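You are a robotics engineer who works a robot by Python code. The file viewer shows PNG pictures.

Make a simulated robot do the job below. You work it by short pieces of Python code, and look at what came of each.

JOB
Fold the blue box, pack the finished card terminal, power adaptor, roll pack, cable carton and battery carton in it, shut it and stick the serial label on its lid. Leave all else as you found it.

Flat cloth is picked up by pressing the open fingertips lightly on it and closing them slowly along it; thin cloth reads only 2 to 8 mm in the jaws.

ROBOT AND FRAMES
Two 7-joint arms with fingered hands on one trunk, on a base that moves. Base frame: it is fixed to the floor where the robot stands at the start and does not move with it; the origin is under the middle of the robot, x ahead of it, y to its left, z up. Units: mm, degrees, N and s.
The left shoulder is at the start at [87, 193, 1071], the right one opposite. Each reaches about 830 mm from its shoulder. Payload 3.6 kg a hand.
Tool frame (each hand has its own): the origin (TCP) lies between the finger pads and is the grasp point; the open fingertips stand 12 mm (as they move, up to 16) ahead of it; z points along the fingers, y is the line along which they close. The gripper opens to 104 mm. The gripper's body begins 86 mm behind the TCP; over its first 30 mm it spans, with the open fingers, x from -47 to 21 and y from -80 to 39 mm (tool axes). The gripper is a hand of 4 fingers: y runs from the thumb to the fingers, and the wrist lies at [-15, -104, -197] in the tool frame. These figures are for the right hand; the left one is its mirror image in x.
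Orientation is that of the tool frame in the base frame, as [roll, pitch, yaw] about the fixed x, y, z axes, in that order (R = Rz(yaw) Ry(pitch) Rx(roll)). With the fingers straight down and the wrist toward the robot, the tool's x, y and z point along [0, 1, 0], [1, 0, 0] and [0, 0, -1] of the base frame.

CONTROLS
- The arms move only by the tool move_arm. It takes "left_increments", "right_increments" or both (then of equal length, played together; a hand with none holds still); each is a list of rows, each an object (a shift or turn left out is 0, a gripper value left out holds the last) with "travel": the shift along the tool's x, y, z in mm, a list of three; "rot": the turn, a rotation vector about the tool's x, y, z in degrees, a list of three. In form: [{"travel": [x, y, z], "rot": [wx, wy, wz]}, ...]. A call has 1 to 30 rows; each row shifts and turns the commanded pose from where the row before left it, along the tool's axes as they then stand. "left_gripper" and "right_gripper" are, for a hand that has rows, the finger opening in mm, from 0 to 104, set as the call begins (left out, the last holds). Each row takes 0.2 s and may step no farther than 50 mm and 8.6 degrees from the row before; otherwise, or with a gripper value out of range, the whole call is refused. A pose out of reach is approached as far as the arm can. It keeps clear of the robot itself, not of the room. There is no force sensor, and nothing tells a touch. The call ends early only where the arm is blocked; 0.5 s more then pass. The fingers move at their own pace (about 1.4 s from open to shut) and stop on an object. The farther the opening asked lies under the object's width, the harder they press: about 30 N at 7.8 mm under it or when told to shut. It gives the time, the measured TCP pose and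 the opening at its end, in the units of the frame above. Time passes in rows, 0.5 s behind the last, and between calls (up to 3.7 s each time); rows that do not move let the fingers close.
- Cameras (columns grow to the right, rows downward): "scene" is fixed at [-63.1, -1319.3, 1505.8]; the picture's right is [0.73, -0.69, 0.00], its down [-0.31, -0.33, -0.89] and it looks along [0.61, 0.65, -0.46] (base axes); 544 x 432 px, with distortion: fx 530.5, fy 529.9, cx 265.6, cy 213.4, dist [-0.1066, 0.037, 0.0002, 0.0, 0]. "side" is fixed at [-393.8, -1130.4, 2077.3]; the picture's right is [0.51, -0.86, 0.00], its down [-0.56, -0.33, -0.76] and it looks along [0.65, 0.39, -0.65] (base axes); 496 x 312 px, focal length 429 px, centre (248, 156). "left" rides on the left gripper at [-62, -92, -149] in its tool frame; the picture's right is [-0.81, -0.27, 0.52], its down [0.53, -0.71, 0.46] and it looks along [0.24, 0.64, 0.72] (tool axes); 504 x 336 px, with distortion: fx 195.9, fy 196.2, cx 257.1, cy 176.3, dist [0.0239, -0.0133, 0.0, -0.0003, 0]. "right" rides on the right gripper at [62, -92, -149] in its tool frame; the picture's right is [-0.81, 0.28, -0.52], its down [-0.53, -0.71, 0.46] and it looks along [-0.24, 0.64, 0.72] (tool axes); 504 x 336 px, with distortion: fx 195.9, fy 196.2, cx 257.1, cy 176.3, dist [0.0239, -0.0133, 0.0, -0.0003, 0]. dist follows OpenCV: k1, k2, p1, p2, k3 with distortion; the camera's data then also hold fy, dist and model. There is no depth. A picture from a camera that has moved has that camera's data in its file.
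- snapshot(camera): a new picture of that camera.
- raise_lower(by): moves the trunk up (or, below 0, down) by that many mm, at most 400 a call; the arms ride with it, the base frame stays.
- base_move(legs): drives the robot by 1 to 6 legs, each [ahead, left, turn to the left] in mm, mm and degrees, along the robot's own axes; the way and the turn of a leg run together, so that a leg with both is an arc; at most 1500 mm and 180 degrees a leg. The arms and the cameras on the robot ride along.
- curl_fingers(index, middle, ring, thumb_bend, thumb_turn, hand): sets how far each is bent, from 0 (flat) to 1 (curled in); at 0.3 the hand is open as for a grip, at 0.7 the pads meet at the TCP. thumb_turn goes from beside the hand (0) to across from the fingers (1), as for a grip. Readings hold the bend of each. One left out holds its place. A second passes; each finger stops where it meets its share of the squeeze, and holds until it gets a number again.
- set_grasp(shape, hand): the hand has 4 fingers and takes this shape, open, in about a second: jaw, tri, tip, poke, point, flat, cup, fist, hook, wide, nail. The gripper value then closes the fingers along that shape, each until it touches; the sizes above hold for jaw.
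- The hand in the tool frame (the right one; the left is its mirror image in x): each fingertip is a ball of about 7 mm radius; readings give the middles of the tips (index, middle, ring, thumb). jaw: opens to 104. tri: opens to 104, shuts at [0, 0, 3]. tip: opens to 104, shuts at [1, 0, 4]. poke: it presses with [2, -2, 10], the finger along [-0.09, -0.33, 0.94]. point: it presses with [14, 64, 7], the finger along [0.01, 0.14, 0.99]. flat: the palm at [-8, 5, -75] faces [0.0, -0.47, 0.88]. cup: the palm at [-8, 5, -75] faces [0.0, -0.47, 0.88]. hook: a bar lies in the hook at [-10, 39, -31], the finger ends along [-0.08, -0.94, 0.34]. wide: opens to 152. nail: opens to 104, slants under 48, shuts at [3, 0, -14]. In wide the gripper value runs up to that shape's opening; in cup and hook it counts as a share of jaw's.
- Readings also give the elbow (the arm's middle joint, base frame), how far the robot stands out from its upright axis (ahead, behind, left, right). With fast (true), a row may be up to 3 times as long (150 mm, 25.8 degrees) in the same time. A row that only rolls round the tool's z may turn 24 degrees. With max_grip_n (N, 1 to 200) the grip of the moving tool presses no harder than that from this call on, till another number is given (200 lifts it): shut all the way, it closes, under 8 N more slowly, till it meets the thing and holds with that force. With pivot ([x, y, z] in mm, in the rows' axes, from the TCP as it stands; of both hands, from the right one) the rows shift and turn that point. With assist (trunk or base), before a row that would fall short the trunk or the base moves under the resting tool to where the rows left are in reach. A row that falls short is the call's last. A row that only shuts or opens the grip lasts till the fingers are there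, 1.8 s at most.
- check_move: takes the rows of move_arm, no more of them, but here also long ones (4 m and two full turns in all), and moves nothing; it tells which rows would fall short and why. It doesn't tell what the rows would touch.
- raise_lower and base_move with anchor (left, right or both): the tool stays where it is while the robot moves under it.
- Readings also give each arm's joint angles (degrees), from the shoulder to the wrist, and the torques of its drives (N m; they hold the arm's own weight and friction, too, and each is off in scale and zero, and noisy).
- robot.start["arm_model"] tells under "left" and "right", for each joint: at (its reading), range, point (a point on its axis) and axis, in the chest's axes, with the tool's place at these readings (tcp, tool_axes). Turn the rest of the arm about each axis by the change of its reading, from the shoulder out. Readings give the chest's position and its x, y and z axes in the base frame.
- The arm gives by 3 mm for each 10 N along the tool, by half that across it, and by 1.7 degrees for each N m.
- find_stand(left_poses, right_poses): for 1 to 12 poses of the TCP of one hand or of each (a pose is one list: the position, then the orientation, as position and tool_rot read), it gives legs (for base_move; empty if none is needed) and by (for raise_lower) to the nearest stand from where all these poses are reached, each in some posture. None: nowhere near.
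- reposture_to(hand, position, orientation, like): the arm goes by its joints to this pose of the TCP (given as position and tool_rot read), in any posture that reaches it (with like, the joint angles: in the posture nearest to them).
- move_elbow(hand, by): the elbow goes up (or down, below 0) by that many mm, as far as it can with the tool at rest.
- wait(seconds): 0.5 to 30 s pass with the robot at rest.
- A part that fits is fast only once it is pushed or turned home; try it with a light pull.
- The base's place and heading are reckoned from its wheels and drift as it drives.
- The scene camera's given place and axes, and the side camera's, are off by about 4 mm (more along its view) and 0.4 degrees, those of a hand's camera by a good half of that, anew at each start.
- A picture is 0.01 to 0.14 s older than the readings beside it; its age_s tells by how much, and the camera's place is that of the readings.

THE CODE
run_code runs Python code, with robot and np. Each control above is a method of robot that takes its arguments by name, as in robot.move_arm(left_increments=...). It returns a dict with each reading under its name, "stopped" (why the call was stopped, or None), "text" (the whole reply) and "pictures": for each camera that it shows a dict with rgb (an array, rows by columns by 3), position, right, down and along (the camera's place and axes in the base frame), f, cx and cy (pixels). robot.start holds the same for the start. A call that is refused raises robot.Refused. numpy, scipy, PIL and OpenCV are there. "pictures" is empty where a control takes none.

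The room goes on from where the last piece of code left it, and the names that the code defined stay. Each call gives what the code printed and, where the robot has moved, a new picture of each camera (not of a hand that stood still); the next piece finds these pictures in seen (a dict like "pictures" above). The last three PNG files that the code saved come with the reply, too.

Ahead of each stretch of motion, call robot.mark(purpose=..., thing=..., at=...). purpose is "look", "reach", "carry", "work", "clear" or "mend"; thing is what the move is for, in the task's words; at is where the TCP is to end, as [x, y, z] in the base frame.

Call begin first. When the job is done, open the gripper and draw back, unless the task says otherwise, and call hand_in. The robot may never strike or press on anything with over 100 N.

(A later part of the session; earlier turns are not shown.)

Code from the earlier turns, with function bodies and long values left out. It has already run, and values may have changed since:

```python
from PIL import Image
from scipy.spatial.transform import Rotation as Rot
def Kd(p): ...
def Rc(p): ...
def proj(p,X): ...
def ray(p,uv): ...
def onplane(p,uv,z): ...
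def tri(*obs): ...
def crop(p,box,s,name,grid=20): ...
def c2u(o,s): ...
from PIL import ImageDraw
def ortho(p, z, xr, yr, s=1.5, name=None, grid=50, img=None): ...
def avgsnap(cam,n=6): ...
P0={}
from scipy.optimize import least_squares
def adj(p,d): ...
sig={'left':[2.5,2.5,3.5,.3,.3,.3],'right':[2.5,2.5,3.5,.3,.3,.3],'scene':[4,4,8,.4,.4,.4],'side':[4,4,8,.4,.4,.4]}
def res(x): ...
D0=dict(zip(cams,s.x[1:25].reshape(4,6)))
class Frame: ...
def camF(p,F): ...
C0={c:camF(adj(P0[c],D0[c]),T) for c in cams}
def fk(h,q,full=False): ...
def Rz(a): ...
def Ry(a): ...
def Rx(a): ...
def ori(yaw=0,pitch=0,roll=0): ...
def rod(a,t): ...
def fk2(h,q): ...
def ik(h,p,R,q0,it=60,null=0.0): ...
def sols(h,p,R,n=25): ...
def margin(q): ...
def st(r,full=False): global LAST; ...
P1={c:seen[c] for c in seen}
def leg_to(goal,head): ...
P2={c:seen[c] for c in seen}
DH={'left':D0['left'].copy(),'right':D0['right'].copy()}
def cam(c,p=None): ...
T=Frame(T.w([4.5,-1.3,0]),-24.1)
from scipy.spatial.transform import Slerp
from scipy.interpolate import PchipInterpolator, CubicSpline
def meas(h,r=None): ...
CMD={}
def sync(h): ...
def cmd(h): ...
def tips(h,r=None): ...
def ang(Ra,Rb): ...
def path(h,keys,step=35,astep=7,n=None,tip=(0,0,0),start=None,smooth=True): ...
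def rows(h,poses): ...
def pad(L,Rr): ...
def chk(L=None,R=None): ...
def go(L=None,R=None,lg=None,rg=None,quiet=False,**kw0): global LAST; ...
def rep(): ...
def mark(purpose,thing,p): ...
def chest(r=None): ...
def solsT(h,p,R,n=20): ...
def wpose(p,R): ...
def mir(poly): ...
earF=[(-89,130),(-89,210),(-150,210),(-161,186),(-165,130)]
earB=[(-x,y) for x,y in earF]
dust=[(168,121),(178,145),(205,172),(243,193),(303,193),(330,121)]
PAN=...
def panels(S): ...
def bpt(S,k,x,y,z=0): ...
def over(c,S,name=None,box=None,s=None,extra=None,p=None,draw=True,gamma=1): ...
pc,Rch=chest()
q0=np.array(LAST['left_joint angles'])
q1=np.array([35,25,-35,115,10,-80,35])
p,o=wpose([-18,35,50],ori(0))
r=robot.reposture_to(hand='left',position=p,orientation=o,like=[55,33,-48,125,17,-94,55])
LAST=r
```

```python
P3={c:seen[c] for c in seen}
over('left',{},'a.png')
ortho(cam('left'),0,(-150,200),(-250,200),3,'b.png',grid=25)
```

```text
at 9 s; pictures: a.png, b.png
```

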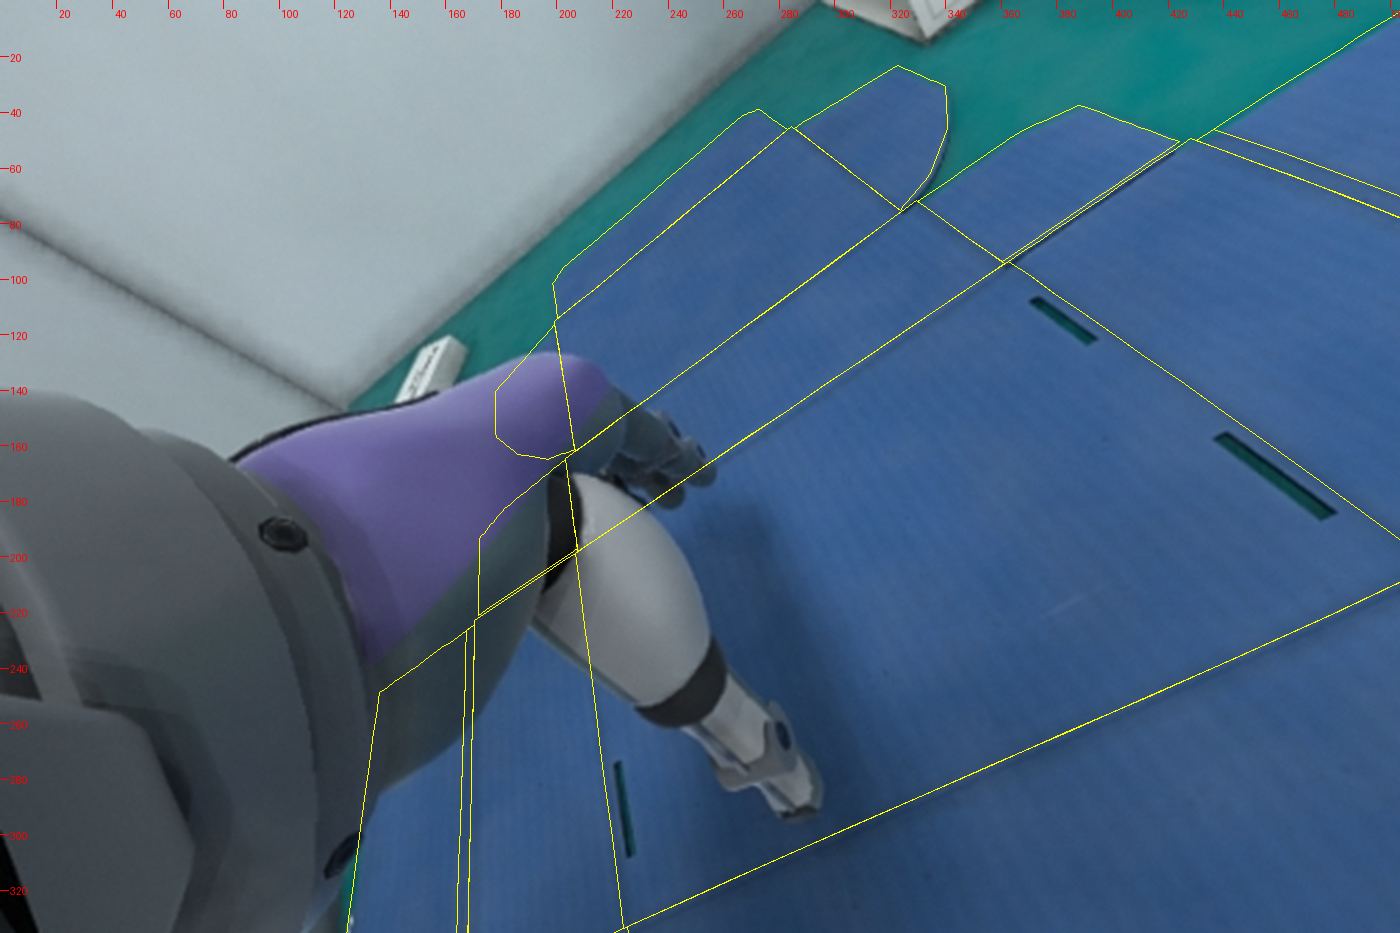

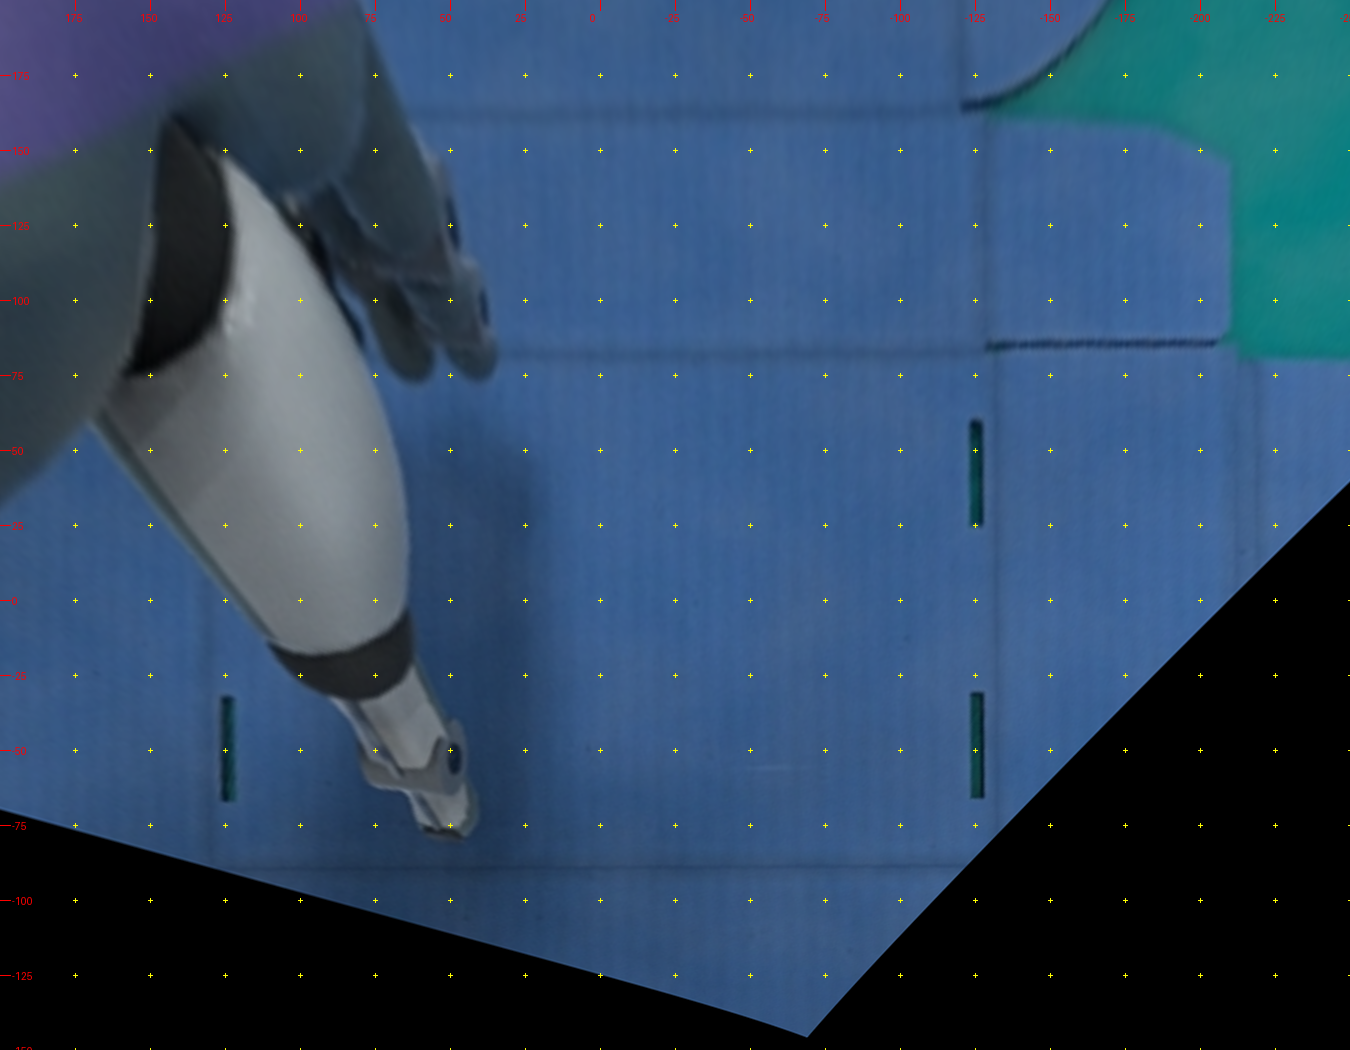

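```python
mark('reach','blue box',[-20,35,7])
r=robot.set_grasp(shape='flat',hand='right'); LAST=r; print(r['right_fingertips'],r['right_bend'])
L=path('left',[([-20,35,14],ori(0,-0.7)),([-20,35,6.5],ori(0,-0.7))],step=12)
go(L=L); print(LAST['left_fingertips'],LAST['left_bend'],LAST['left_joint torques'],r['left_joint torques'])
```

```text
[[11.4, 94.4, -21.2], [-11.2, 103.3, -15.5], [-32.5, 93.6, -21.4], [49.3, 51.5, -44.1]] [0.01, 0.03, 0.03, 0.33, 0.08]
t 11.3 stopped: None
  left T [-19.4  35.7   9.5] err [0.6 0.7 3. ] 0.4 q [50, 33, -48, 122, 12, -89, 55] elb [-280.  278.  134.] open 103.1
     tips [[37.9, 29.2, 6.1], [39.8, 46.6, 5.8], [40.7, 63.4, 9.8], [-79.3, 35.3, 8.0]]
  right T [-102.5 -492.   318.9] err [ 0.3 -1.2  0.8] 0.1 q [28, 72, 44, 119, 81, -104, 16] elb [-388. -558.  301.] open 0.0
     tips [[-9.0, -481.7, 339.5], [3.3, -503.2, 339.0], [-4.4, -524.5, 342.7], [-45.1, -451.4, 366.6]]
[[-6.6, 57.4, 3.1], [10.8, 59.3, 3.4], [27.6, 60.2, -0.6], [-0.3, -59.8, 1.8]] [0.3, 0.3, 0.3, 0.3, 0.97] [6.35, 2.41, 4.36, 4.15, 0.04, 0.31, -0.12] [8.94, 1.52, 5.7, 5.2, -0.52, 0.54, -0.11]
at 11 s; pictures: scene, right, left, side
```

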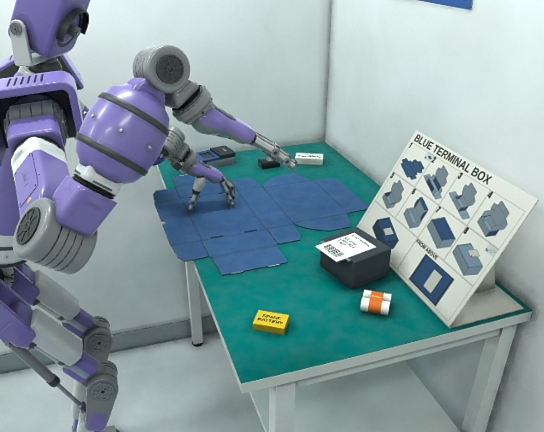

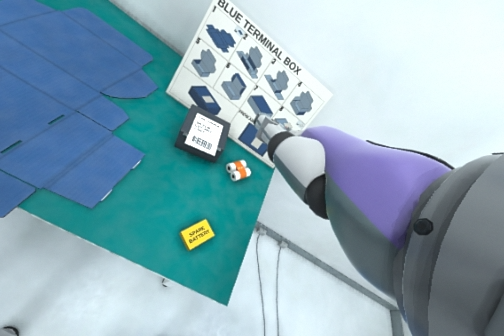

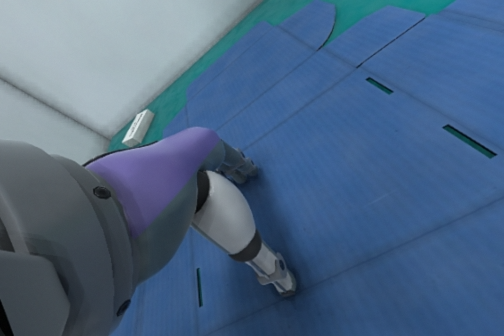

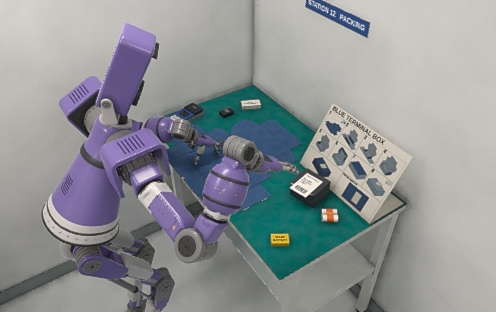

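```python
P4={c:seen[c] for c in seen}
T0=Frame([750.5,-282.3,825],-24.1)
from scipy.ndimage import map_coordinates, gaussian_filter
# edge-based fit: outline and slot edges, blue against green
def segs(g):
    # g: geometry parameters
    sx1,sx2,sy1,sy2,Iy,Ix1,Ix2,ey,ex,dy,tx,ty=g; out=[]
    for m in (1,-1):
        for n in (1,-1):
            out+=[('slot',(n*(sx1+6),m*(sy1+sy2)/2),(n*(sx2-6),m*(sy1+sy2)/2),(0,m))]
            out+=[('edge',(n*sx1,m*(sy1+sy2)/2-.2),(n*sx1,m*(sy1+sy2)/2+.2),(n,0)),('edge',(n*sx2,m*(sy1+sy2)/2-.2),(n*sx2,m*(sy1+sy2)/2+.2),(-n,0))]
            out+=[('edge',(n*Ix1,m*228),(n*Ix2,m*290),(n,0))]
        out+=[('edge',(-22,m*Iy),(22,m*Iy),(0,m)),('edge',(97,m*ey),(142,m*ey),(0,m)),('edge',(250,m*dy),(297,m*dy),(0,m)),('edge',(345,m*ty),(390,m*ty),(0,m))]
    out+=[('edge',(tx,-95),(tx,0),(1,0)),('edge',(tx,0),(tx,95),(1,0))]
    return out
g0=np.array([28,63,124,128,298,84,81.5,210,0,193,411,116.5])
views=[('left',P0['left'],0),('right',P0['right'],0),('left',P1['left'],0),('right',P1['right'],0),('left',P2['left'],1),('right',P2['right'],1),('left',P3['left'],1),('left',P4['left'],1)]
Fs=[T0,T]
def sample(g):
    out=[]
    for kind,A,B,nv in segs(g):
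        k=1 if np.linalg.norm(np.subtract(A,B))<1 else 4
        for t in (np.linspace(0,1,k) if k>1 else [.5]): out.append((kind,np.array(A)*(1-t)+np.array(B)*t,np.array(nv,float)))
    return out
obs=[]
for vi,(c,p,fi) in enumerate(views):
    q=camF(adj(p,DH[c]),Fs[fi]); rgb=p['rgb'].astype(float); f=(rgb[...,2]-rgb[...,1])/(rgb[...,2]+rgb[...,1]+1)
    n0=len(obs)
    for si,(kind,X,nv) in enumerate(sample(g0)):
        ts=np.linspace(-9,9,73); uv=proj(q,np.c_[X+ts[:,None]*nv,np.zeros(73)])
        if (uv[:,0]<2).any() or (uv[:,0]>501).any() or (uv[:,1]<2).any() or (uv[:,1]>333).any(): continue
        v=map_coordinates(f,[uv[:,1],uv[:,0]],order=1); red=map_coordinates(rgb[...,0]/(rgb[...,1]+1),[uv[:,1],uv[:,0]],order=1)
        if red.max()>.78 or v[0]<.12: continue
        if kind=='slot':
            if v[-1]<.12 or v.min()>v[0]-.04: continue
            w=np.clip((v[0]+v[-1])/2-v-.4*((v[0]+v[-1])/2-v.min()),0,None); i=(w*np.arange(73)).sum()/w.sum()
        else:
            if v[-1]>v[0]-.06: continue
            th_=(v[0]+v[-8:].mean())/2; j=np.argmax(v<th_)
            if j==0: continue
            i=j-1+(v[j-1]-th_)/(v[j-1]-v[j])
        obs.append((vi,si,np.array([np.interp(i,np.arange(73),uv[:,0]),np.interp(i,np.arange(73),uv[:,1])])))
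    print(vi,len(obs)-n0)
def res2(x):
    D={'left':x[:6],'right':x[6:12]}; z=x[12]; g=x[19:31]; E=x[31:].reshape(-1,6)
    F=[Frame([x[13],x[14],z],x[15]),Frame([x[16],x[17],z],x[18])]; S=sample(g); r=[]
    for vi,(c,p,fi) in enumerate(views):
        q=camF(adj(p,D[c]+E[vi]),F[fi]); O=[o for o in obs if o[0]==vi]
        if not O: continue
        X=np.array([[*S[o[1]][1],0] for o in O]); nv=np.array([[*S[o[1]][2],0] for o in O]); tv=np.c_[-nv[:,1],nv[:,0],nv[:,2]]
        u=proj(q,X); t=proj(q,X+tv)-u; t/=np.linalg.norm(t,axis=1,keepdims=True); d=np.array([o[2] for o in O])-u
        r+=list((d[:,0]*t[:,1]-d[:,1]*t[:,0])/.5)
    return np.r_[r,x[:6]/sig['left'],x[6:12]/sig['right'],(z-823.8)/.7,(g-g0)/3,(E/[.4,.4,.4,.08,.08,.08]).ravel()]
x0=np.r_[DH['left'],DH['right'],824,T0.o[:2],-24.1,T.o[:2],-24.1,g0,np.zeros(6*len(views))]
s=least_squares(res2,x0,loss='soft_l1'); x=s.x; sd=np.sqrt(np.diag(np.linalg.inv(s.jac.T@s.jac)))
print(np.round(x[:19],2).tolist()); print(np.round(sd[:19],2).tolist()); print(x[19:31],np.sqrt(np.mean(s.fun**2)),T.o)
```

```text
0 67
1 60
2 75
3 63
4 54
5 46
6 44
7 33
[-1.47, -0.77, -4.86, -0.01, 0.0, -0.1, 0.57, -0.16, -0.75, -0.12, 0.01, -0.1, 823.58, 750.86, -280.52, -23.74, 751.98, -282.67, -23.72]
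[1.94, 1.94, 1.82, 0.1, 0.12, 0.15, 1.88, 2.0, 1.96, 0.13, 0.12, 0.15, 0.73, 2.42, 2.47, 0.2, 2.4, 2.22, 0.2]
[ 29.1  62.5 124.7 128.7 300.3  83.9  81.6 212.2  -0.  193.6 411.9 117.1] 0.4107553215341133 [ 754.1 -285.3  825. ]
at 11 s; pictures: none, as the robot has not moved
```

```python
xA=x.copy()
def tipview(c,p,r,D,box,s=10):
    q=adj(p,D); R=Rot.from_euler('xyz',r[c+'_tool_rot'],degrees=True).as_matrix(); X=np.array(r[c+'_position'])+np.array(r[c+'_fingertips'])@R.T
    im=Image.fromarray((255*(p['rgb']/255.)**.7).astype(np.uint8)).crop(box); im=im.resize((im.width*s,im.height*s),Image.LANCZOS); d=ImageDraw.Draw(im)
    for Xi in X:
        v=Xi-q['position']; v/=np.linalg.norm(v); a=np.cross(v,[0,0,1]); a/=np.linalg.norm(a); b=np.cross(v,a)
        t=np.linspace(0,6.3,30)[:,None]; uv=(proj(q,Xi+7*(np.cos(t)*a+np.sin(t)*b))+.5-box[:2])*s
        d.line([tuple(u) for u in uv],fill=(255,0,0))
    return im
S0=robot.start
a=tipview('left',P0['left'],S0,xA[:6],(215,135,275,195)); b=tipview('left',P0['left'],S0,xA[:6],(255,245,315,305))
c_=tipview('right',P0['right'],S0,xA[6:12],(240,135,300,195)); d_=tipview('right',P0['right'],S0,xA[6:12],(200,250,260,310))
im=Image.new('RGB',(1200,1200)); im.paste(a,(0,0)); im.paste(b,(600,0)); im.paste(c_,(0,600)); im.paste(d_,(600,600)); im.save('a.png')
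```

```text
at 11 s; pictures: a.png
```

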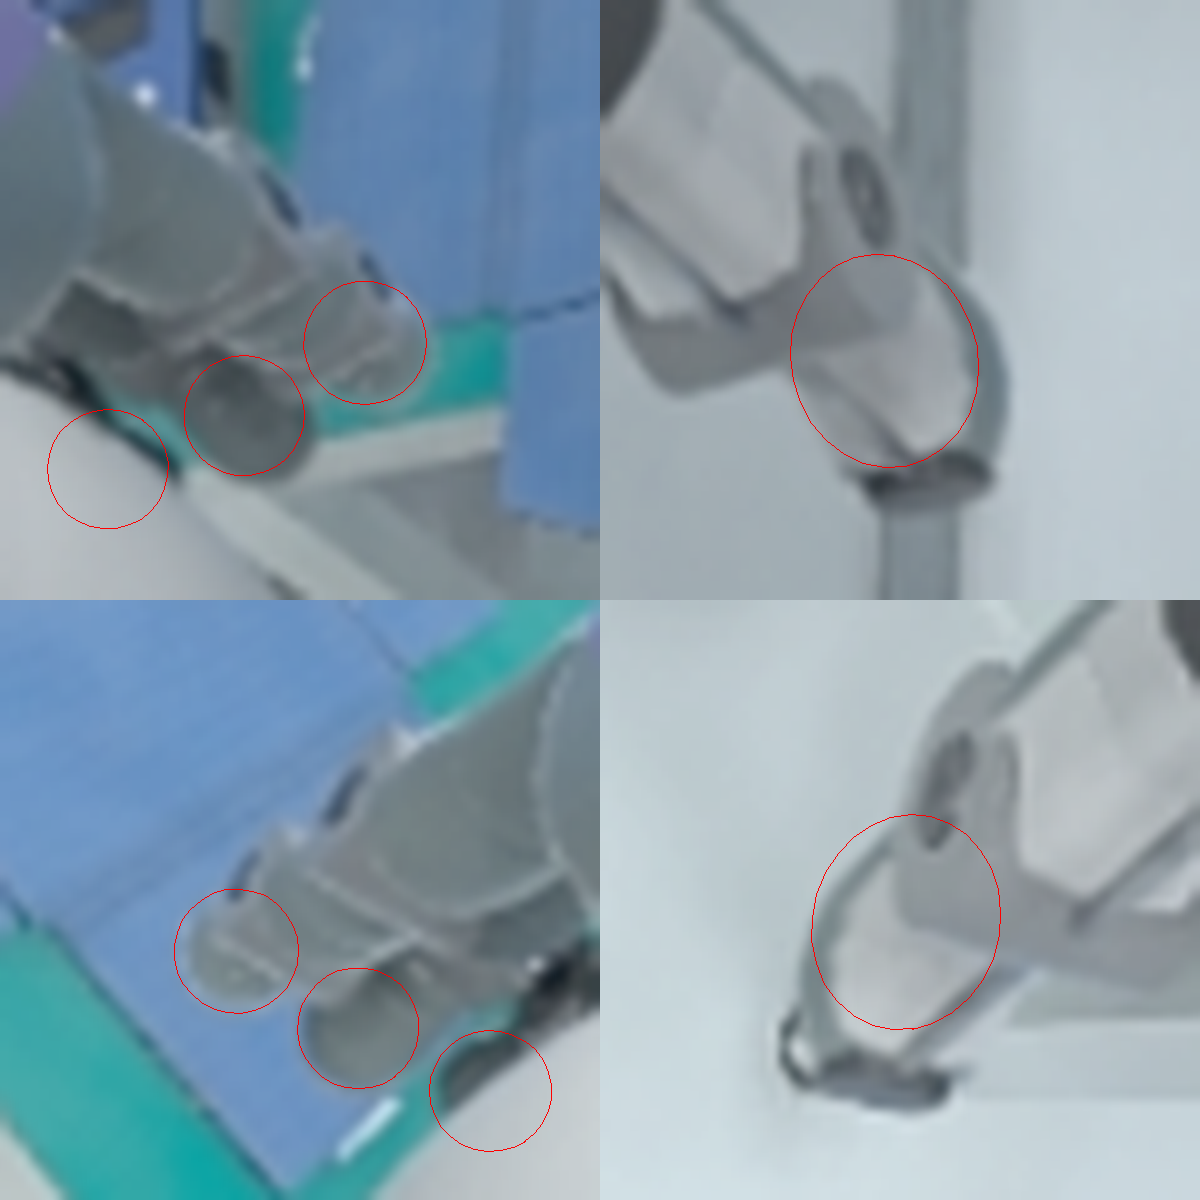

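```python
def res3(x): return np.r_[res2(x),(x[0]+2.8)/.7,(x[1]+1.0)/.8,(x[6]+.4)/.7,(x[7]-.2)/.8]
s=least_squares(res3,xA,loss='soft_l1'); x=s.x
print(np.round(x[:19],2).tolist(),x[19:31]); G=x[19:31]
DH={'left':x[:6].copy(),'right':x[6:12].copy()}
T0=Frame([x[13],x[14],x[12]],x[15]); T=Frame([x[16],x[17],x[12]],x[18])
def edges_in(q,rgb,g,W=9):
    rgb=rgb.astype(float); f=(rgb[...,2]-rgb[...,1])/(rgb[...,2]+rgb[...,1]+1); O=[]
    for kind,X,nv in sample(g):
        if kind=='slot' or abs(abs(X[1])-126.5)<2: continue
        ts=np.linspace(-W,W,73); uv=proj(q,np.c_[X+ts[:,None]*nv,np.zeros(73)])
        v=map_coordinates(f,[uv[:,1],uv[:,0]],order=1); red=map_coordinates(rgb[...,0]/(rgb[...,1]+1),[uv[:,1],uv[:,0]],order=1)
        if red.max()>.8 or v[0]<.1 or v[-1]>v[0]-.08: continue
        th_=(v[0]+v[-8:].mean())/2; j=np.argmax(v<th_); i=j-1+(v[j-1]-th_)/(v[j-1]-v[j])
        O.append((X,nv,np.array([np.interp(i,np.arange(73),uv[:,0]),np.interp(i,np.arange(73),uv[:,1])])))
    return O
for c in ('scene','side'):
    p=P1[c]; O=edges_in(camF(adj(p,D0[c]),T0),p['rgb'],G,13)
    X=np.array([[*o[0],0] for o in O]); nv=np.array([[*o[1],0] for o in O]); tv=np.c_[-nv[:,1],nv[:,0],nv[:,2]]; U=np.array([o[2] for o in O])
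    def rr(d):
        q=camF(adj(p,d),T0); u=proj(q,X); t=proj(q,X+tv)-u; t/=np.linalg.norm(t,axis=1,keepdims=True); e=U-u
        return np.r_[(e[:,0]*t[:,1]-e[:,1]*t[:,0])/.4,d/sig[c]]
    s=least_squares(rr,D0[c],loss='soft_l1'); print(c,len(O),np.round(s.x,2).tolist(),np.sqrt(np.mean(s.fun**2))); C0[c]=camF(adj(p,s.x),T0)
ortho(cam('left'),0,(-150,200),(-250,200),3,'a.png',grid=25)
ortho(cam('left',P1['left']) if 0 else camF(adj(P0['left'],DH['left']),T0),0,(-200,450),(-330,330),2,'b.png',grid=25)
ortho(cam('right'),0,(-200,200),(-660,-100),2.4,'c.png',grid=25)
rep()
```

```text
[-2.49, -0.71, -4.63, 0.01, 0.05, -0.04, -0.25, -0.2, -0.87, -0.13, 0.04, -0.04, 823.64, 750.99, -280.17, -23.82, 752.71, -282.16, -23.79] [ 29.1  62.5 124.8 128.8 300.4  83.9  81.7 212.3   0.  193.7 411.9 117.1]
scene 54 [-2.11, 0.87, -2.36, -0.25, 0.13, -0.02] 0.44943375609814123
side 52 [-0.35, -0.22, -1.25, -0.11, 0.06, -0.07] 0.21182520325942147
t 11.3 stopped: None
  left T [-16.7  33.5  10.9] err [0.6 0.7 3. ] 0.4 q [50, 33, -48, 122, 12, -89, 55] elb [-276.  278.  135.] open 103.1
     tips [[40.6, 26.6, 7.5], [42.6, 44.0, 7.2], [43.6, 60.8, 11.1], [-76.5, 33.4, 9.4]]
  right T [-102.6 -493.8  320.3] err [ 0.3 -1.2  0.8] 0.1 q [28, 72, 44, 119, 81, -104, 16] elb [-389. -558.  303.] open 0.0
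     tips [[-9.1, -484.0, 340.9], [3.1, -505.6, 340.4], [-4.7, -526.8, 344.1], [-45.0, -453.5, 368.0]]
at 11 s; pictures: a.png, b.png, c.png
```

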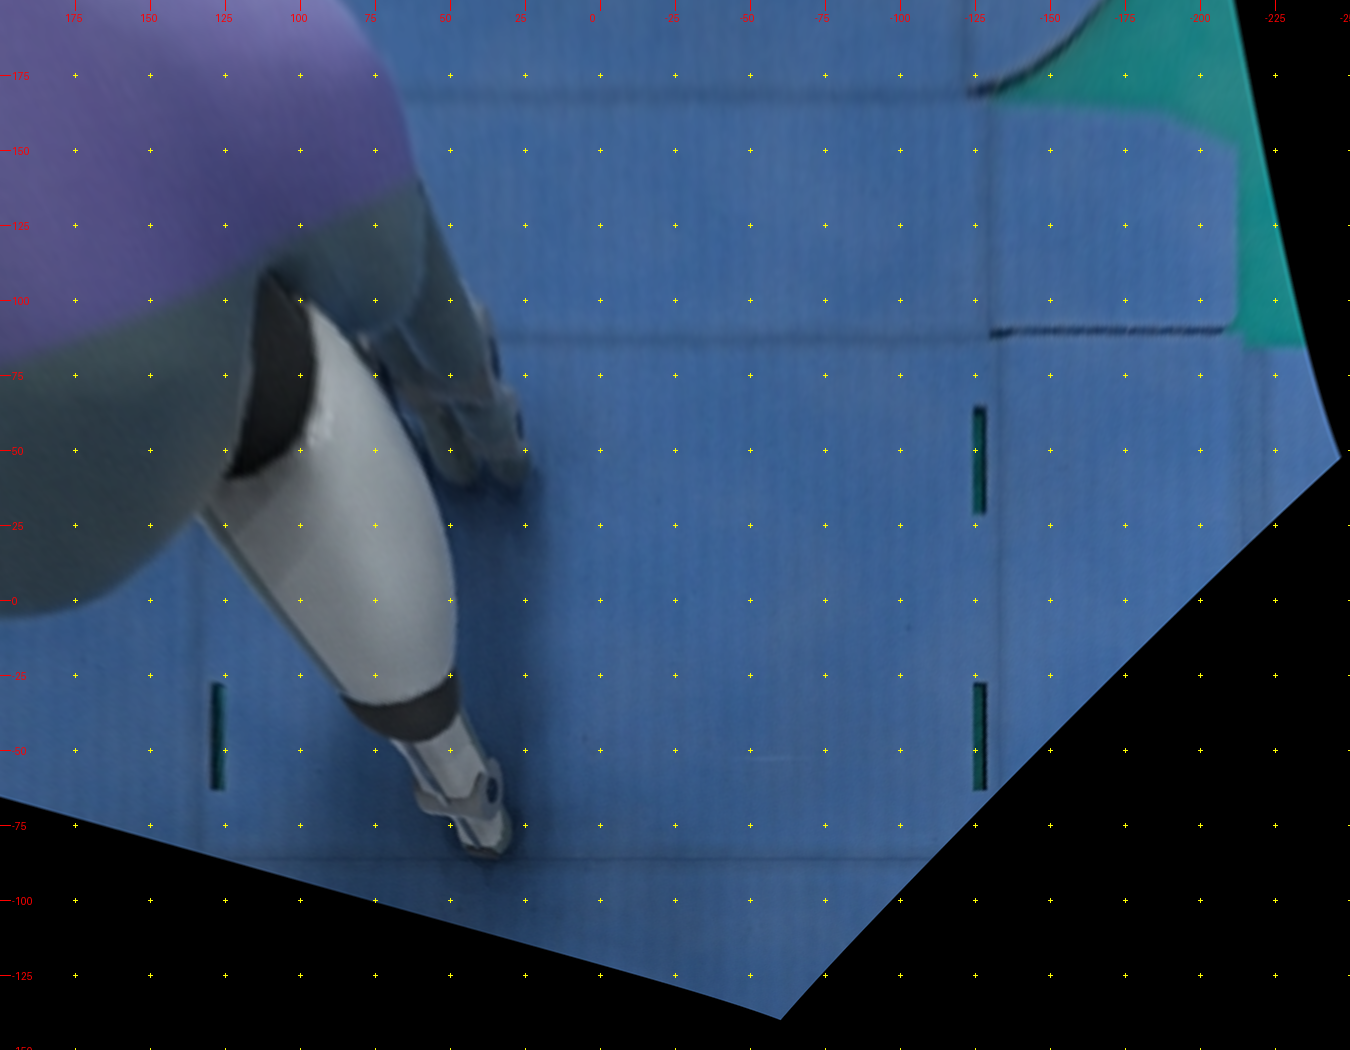

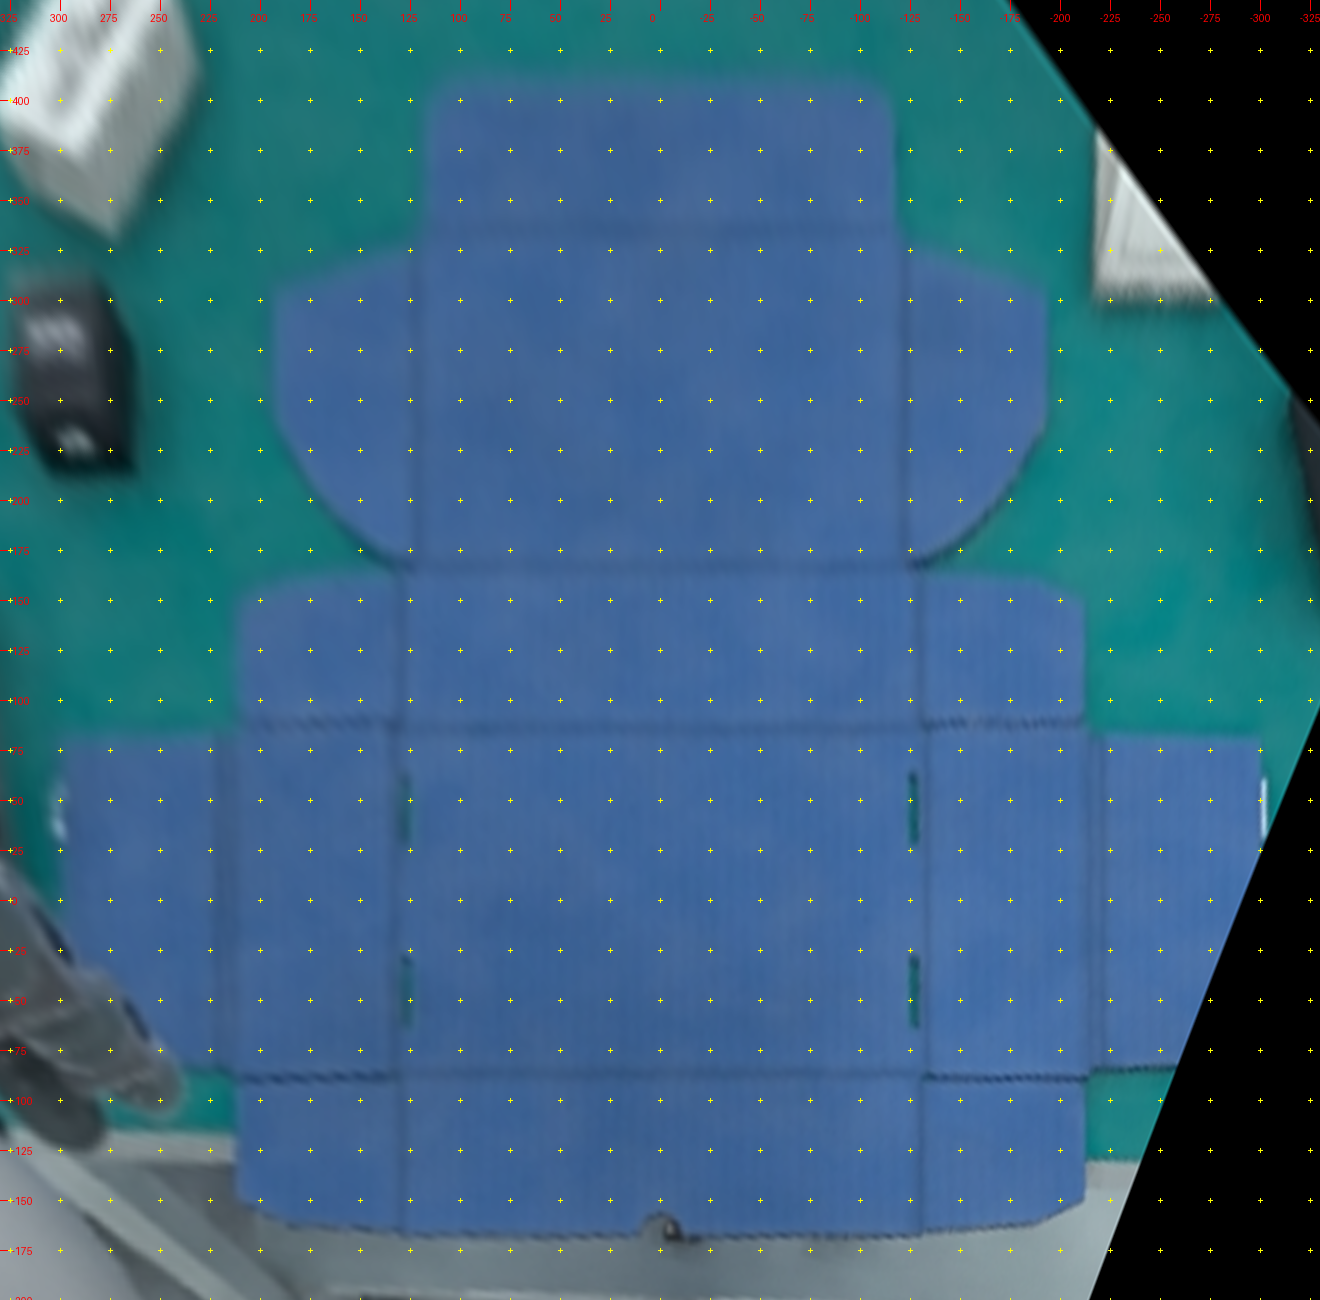

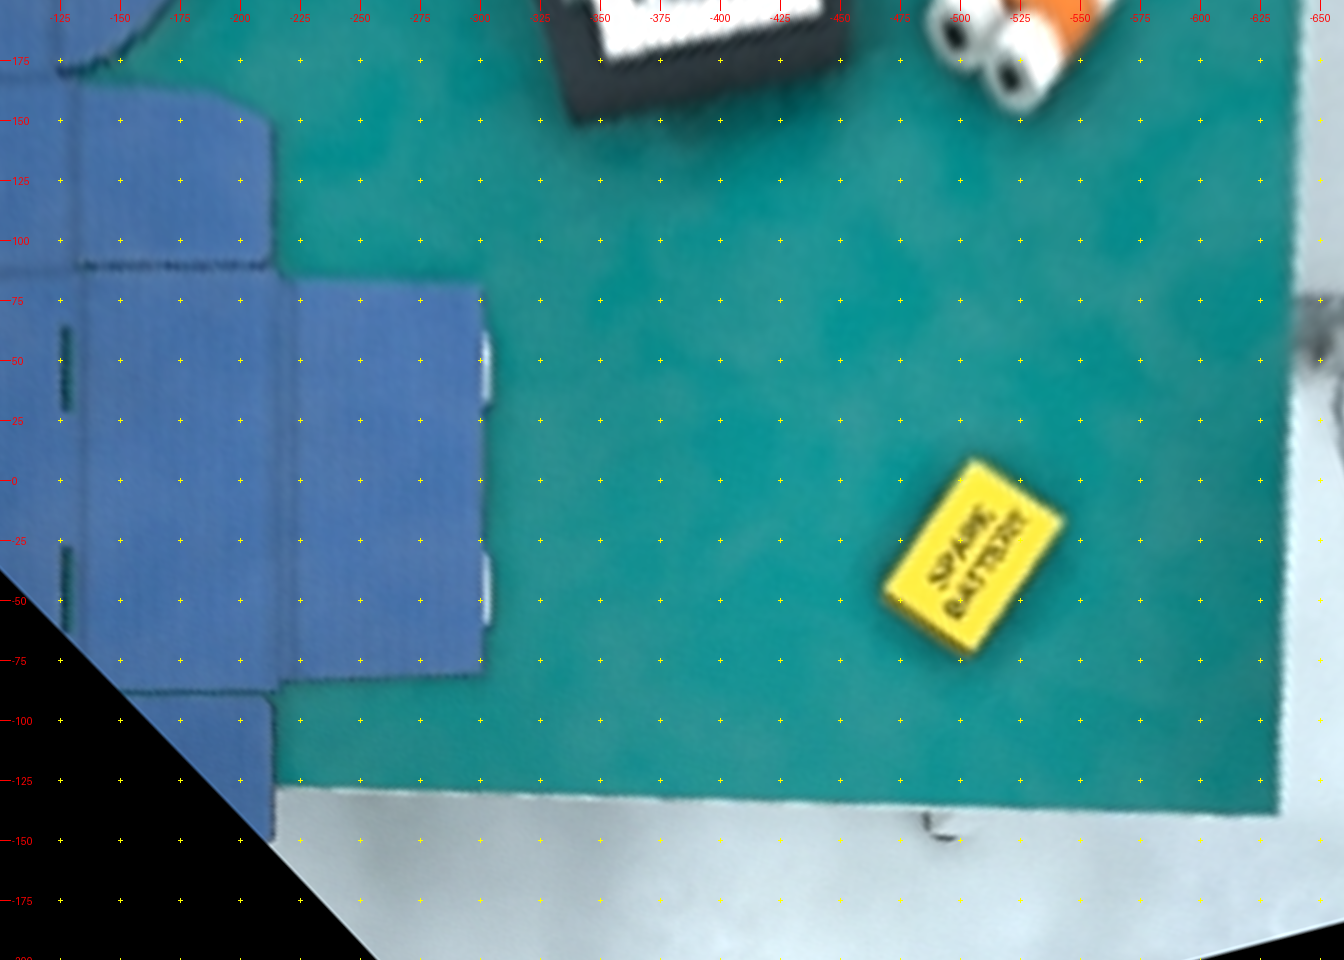

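```python
earF=[(-89,130.5),(-89,212),(-150,212),(-161,188),(-165,130.5)]; earB=[(-x,y) for x,y in earF]
dust=[(168,122),(177,145),(203,172),(243,193.5),(303,193.5),(330,122)]
PAN={'base':(None,None,None,[(-86.5,-133),(-86.5,133),(86.5,133),(86.5,-133)]),
'F':('base',(-86.5,0),(0,1),[(-86.5,-130.5),(-86.5,130.5),(-167,130.5),(-167,-130.5)]),
'B':('base',(86.5,0),(0,-1),[(86.5,-130.5),(86.5,130.5),(167,130.5),(167,-130.5)]),
'lid':('B',(167,0),(0,-1),[(167,-122),(167,122),(335.5,122),(335.5,-122)]),
'tuck':('lid',(335.5,0),(0,-1),[(335.5,-118),(335.5,118),(398,116.5),(412,103),(412,-103),(398,-116.5)])}
for s_,m in (('L',1),('R',-1)):
    f=(lambda P_:P_) if m>0 else mir
    PAN['eF'+s_]=('F',(0,130.5*m),(m,0),f(earF)); PAN['eB'+s_]=('B',(0,130.5*m),(m,0),f(earB))
    PAN['d'+s_]=('lid',(0,122*m),(m,0),f(dust))
    PAN['S'+s_]=('base',(0,133*m),(m,0),f([(-88,133),(88,133),(88,214),(-88,214)]))
    PAN['p'+s_]=('S'+s_,(0,214*m),(m,0),f([(-84,214),(84,214),(84,222),(-84,222)]))
    PAN['I'+s_]=('p'+s_,(0,222*m),(m,0),f([(-84,222),(84,222),(81,300.4),(-81,300.4)]))
def oriF(yaw,down,roll=0): return Rz(yaw)@Ry(down)@Rx(roll)@ori(0,28)
MID={'right':np.array([-11.2,103.3,-15.5]),'left':np.array([11.2,103.3,-15.5])}
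def follow(h,poses,q0=None,every=3):
    pc,Rch=chest(); q=np.array(LAST[h+'_joint angles'] if q0 is None else q0,float)
    for i,(p,R) in enumerate(poses):
        q,e=ik(h,Rch.T@(p-pc),Rch.T@R,q,null=.03)
        if i%every==0 or i==len(poses)-1: print('   ',i,np.round(p),np.round(q).astype(int).tolist(),np.round(Rch@fk2(h,q)[2][3]+pc),'' if e<1e-3 else 'ERR %.3f'%e)
    return q
Rp=path('right',[([85,-305,45],oriF(85,10))],tip=MID['right'])
keys=[([90,-300,9],oriF(85,10)),([90,-165,9],oriF(85,10))]
for a in (30,60,90,115):
    keys.append(([4.5+70*np.cos(np.radians(a))+9*np.sin(np.radians(a)),-165,70*np.sin(np.radians(a))-9*np.cos(np.radians(a))],oriF(85,10+a*.17,-a*.8)))
R2=path('right',keys,tip=MID['right'],start=Rp[-1])
follow('right',Rp+R2); chk(R=Rp+R2)
```

```text
0 [ -97. -489.  297.] [25, 69, 44, 119, 81, -100, 9] [-396. -552.  279.] 
    3 [ -73. -477.  229.] [18, 63, 40, 113, 87, -88, -13] [-409. -541.  247.] 
    6 [ -40. -462.  159.] [24, 63, 22, 99, 97, -79, -39] [-393. -537.  242.] 
    9 [   2. -440.   90.] [45, 56, -3, 78, 102, -83, -66] [-329. -514.  221.] 
    12 [  49. -410.   21.] [70, 41, -20, 42, 97, -95, -98] [-227. -454.  222.] 
    15 [  71. -374.  -38.] [83, 28, -19, 9, 82, -96, -120] [-163. -395.  250.] ERR 0.080
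    18 [  71. -260.  -38.] [170, -23, -11, 2, 87, -103, -172] [-270. -128.  624.] ERR 3.854
    21 [  76. -262.  -22.] [170, -23, -7, 2, 89, -103, -172] [-270. -130.  624.] ERR 3.721
    24 [  78. -264.   12.] [170, -18, -7, 2, 87, -109, -172] [-264. -158.  633.] ERR 3.423
    27 [  75. -263.   50.] [170, -8, -24, 2, 68, -92, -172] [-256. -202.  641.] ERR 2.837
    30 [  60. -258.   80.] [170, -2, -46, 2, 45, -54, -172] [-249. -224.  640.] ERR 3.106
    33 [  39. -248.  101.] [170, 87, -35, 2, 52, -115, -172] [-417. -565.  414.] ERR 2.356
check: right hand would fall short: row 12, 13, 14 (row 12: the arm is stretched; short by 4.0 mm and 1.0 degrees; another posture of the arm reaches the last pose; with assist the robot looks for a place from which the rows are in reach)
at 11 s; pictures: scene, side
```

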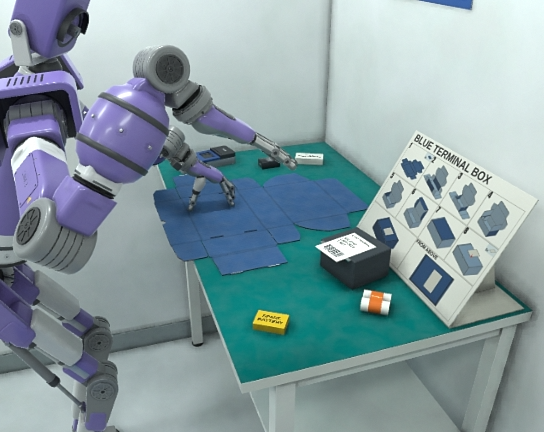

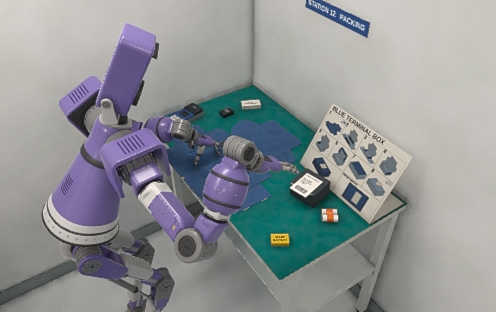

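```python
bx,by=-92,-65
Rp=path('right',[([bx+168,by-225,45],oriF(78,12))],tip=MID['right'])
keys=[([bx+168,by-222,8],oriF(78,12)),([bx+168,by-100,8],oriF(78,10))]
for a in (30,60,90,115):
    keys.append(([bx+86.5+68*np.cos(np.radians(a))+9*np.sin(np.radians(a)),by-100,68*np.sin(np.radians(a))-9*np.cos(np.radians(a))],oriF(80,10+a*.17,-a*.8)))
R2=path('right',keys,tip=MID['right'],start=Rp[-1])
follow('right',Rp+R2); chk(R=Rp+R2)
p0,R0=cmd('left'); L=path('left',[(p0+[bx,by,0],R0)],n=10); follow('left',L); chk(L=L)
```

```text
0 [ -97. -487.  295.] [25, 68, 44, 119, 81, -100, 10] [-396. -552.  278.] 
    3 [ -74. -468.  222.] [18, 62, 39, 115, 86, -87, -12] [-411. -538.  242.] 
    6 [ -42. -446.  149.] [22, 61, 22, 103, 94, -77, -37] [-398. -533.  232.] 
    9 [  -1. -418.   75.] [41, 55, -2, 84, 99, -79, -63] [-339. -509.  208.] 
    12 [  45. -381.    2.] [62, 41, -18, 52, 96, -89, -93] [-247. -452.  198.] 
    15 [  45. -319.  -37.] [58, 36, -20, 57, 95, -81, -90] [-254. -431.  171.] 
    18 [  51. -257.  -36.] [54, 33, -22, 69, 92, -74, -86] [-266. -419.  153.] 
    21 [  56. -263.  -11.] [48, 38, -20, 84, 88, -67, -94] [-293. -440.  153.] 
    24 [  59. -266.   26.] [43, 42, -18, 96, 84, -60, -102] [-319. -459.  157.] 
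    27 [  52. -265.   60.] [36, 46, -15, 107, 82, -54, -114] [-346. -475.  163.] 
    30 [  36. -259.   86.] [29, 50, -12, 114, 83, -46, -130] [-375. -489.  170.] 
    32 [  22. -252.   99.] [23, 51, -10, 118, 85, -42, -144] [-395. -495.  176.] 
check: every row is in reach
    0 [-26.  26.   8.] [50, 32, -49, 122, 11, -90, 56] [-279.  277.  131.] 
    3 [-54.   7.   8.] [48, 30, -52, 126, 7, -94, 59] [-284.  268.  123.] 
    6 [-82. -13.   8.] [47, 28, -56, 129, 2, -98, 61] [-290.  256.  114.] 
    9 [-109.  -32.    8.] [45, 25, -60, 132, -3, -102, 63] [-298.  240.  104.] 
check: every row is in reach
at 11 s; pictures: scene, side
```

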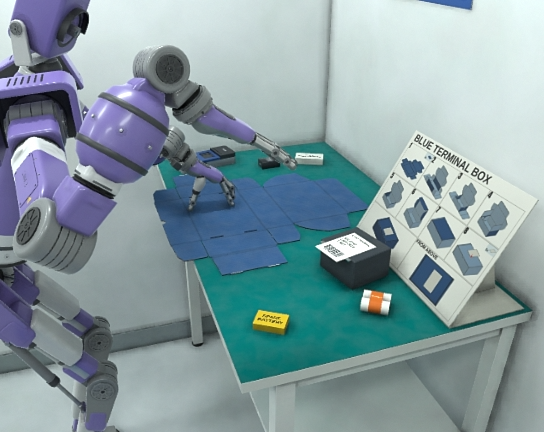

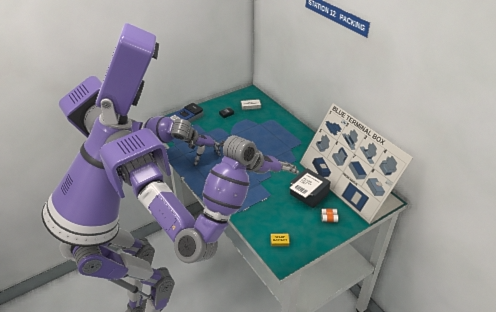

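```python
p0,R0=cmd('left')
L=path('left',[(p0+[-30,-12,0],R0),(p0+[bx,by,0],Rz(-1.5)@R0)],n=14)
Rp=path('right',[([bx+168,by-232,70],oriF(78,12))],tip=MID['right'],n=14)
mark('work','blue box',p0+[bx,by,0])
go(L=L,R=Rp)
BS={'x':bx,'y':by,'yaw':-1.5}
over('left',BS,'a.png'); over('right',BS,'b.png')
```

```text
t 14.7 stopped: None
  left T [-108.2  -30.7   10.2] err [1.1 1.5 2.3] 0.8 q [44, 25, -59, 133, -3, -102, 61] elb [-300.  240.  103.] open 104.2
     tips [[-51.0, -38.7, 7.1], [-48.7, -19.6, 6.2], [-47.4, -4.6, 10.8], [-167.8, -29.1, 8.3]]
  right T [  46.6 -388.9   25.3] err [ 1.3 -1.3 -1.4] 0.2 q [62, 39, -8, 55, 89, -96, -90] elb [-243. -446.  195.] open 0.0
     tips [[52.9, -303.9, 71.8], [77.3, -297.1, 73.7], [96.5, -309.7, 75.1], [15.6, -339.4, 87.0]]
at 15 s; pictures: scene, right, left, side, a.png, b.png
```

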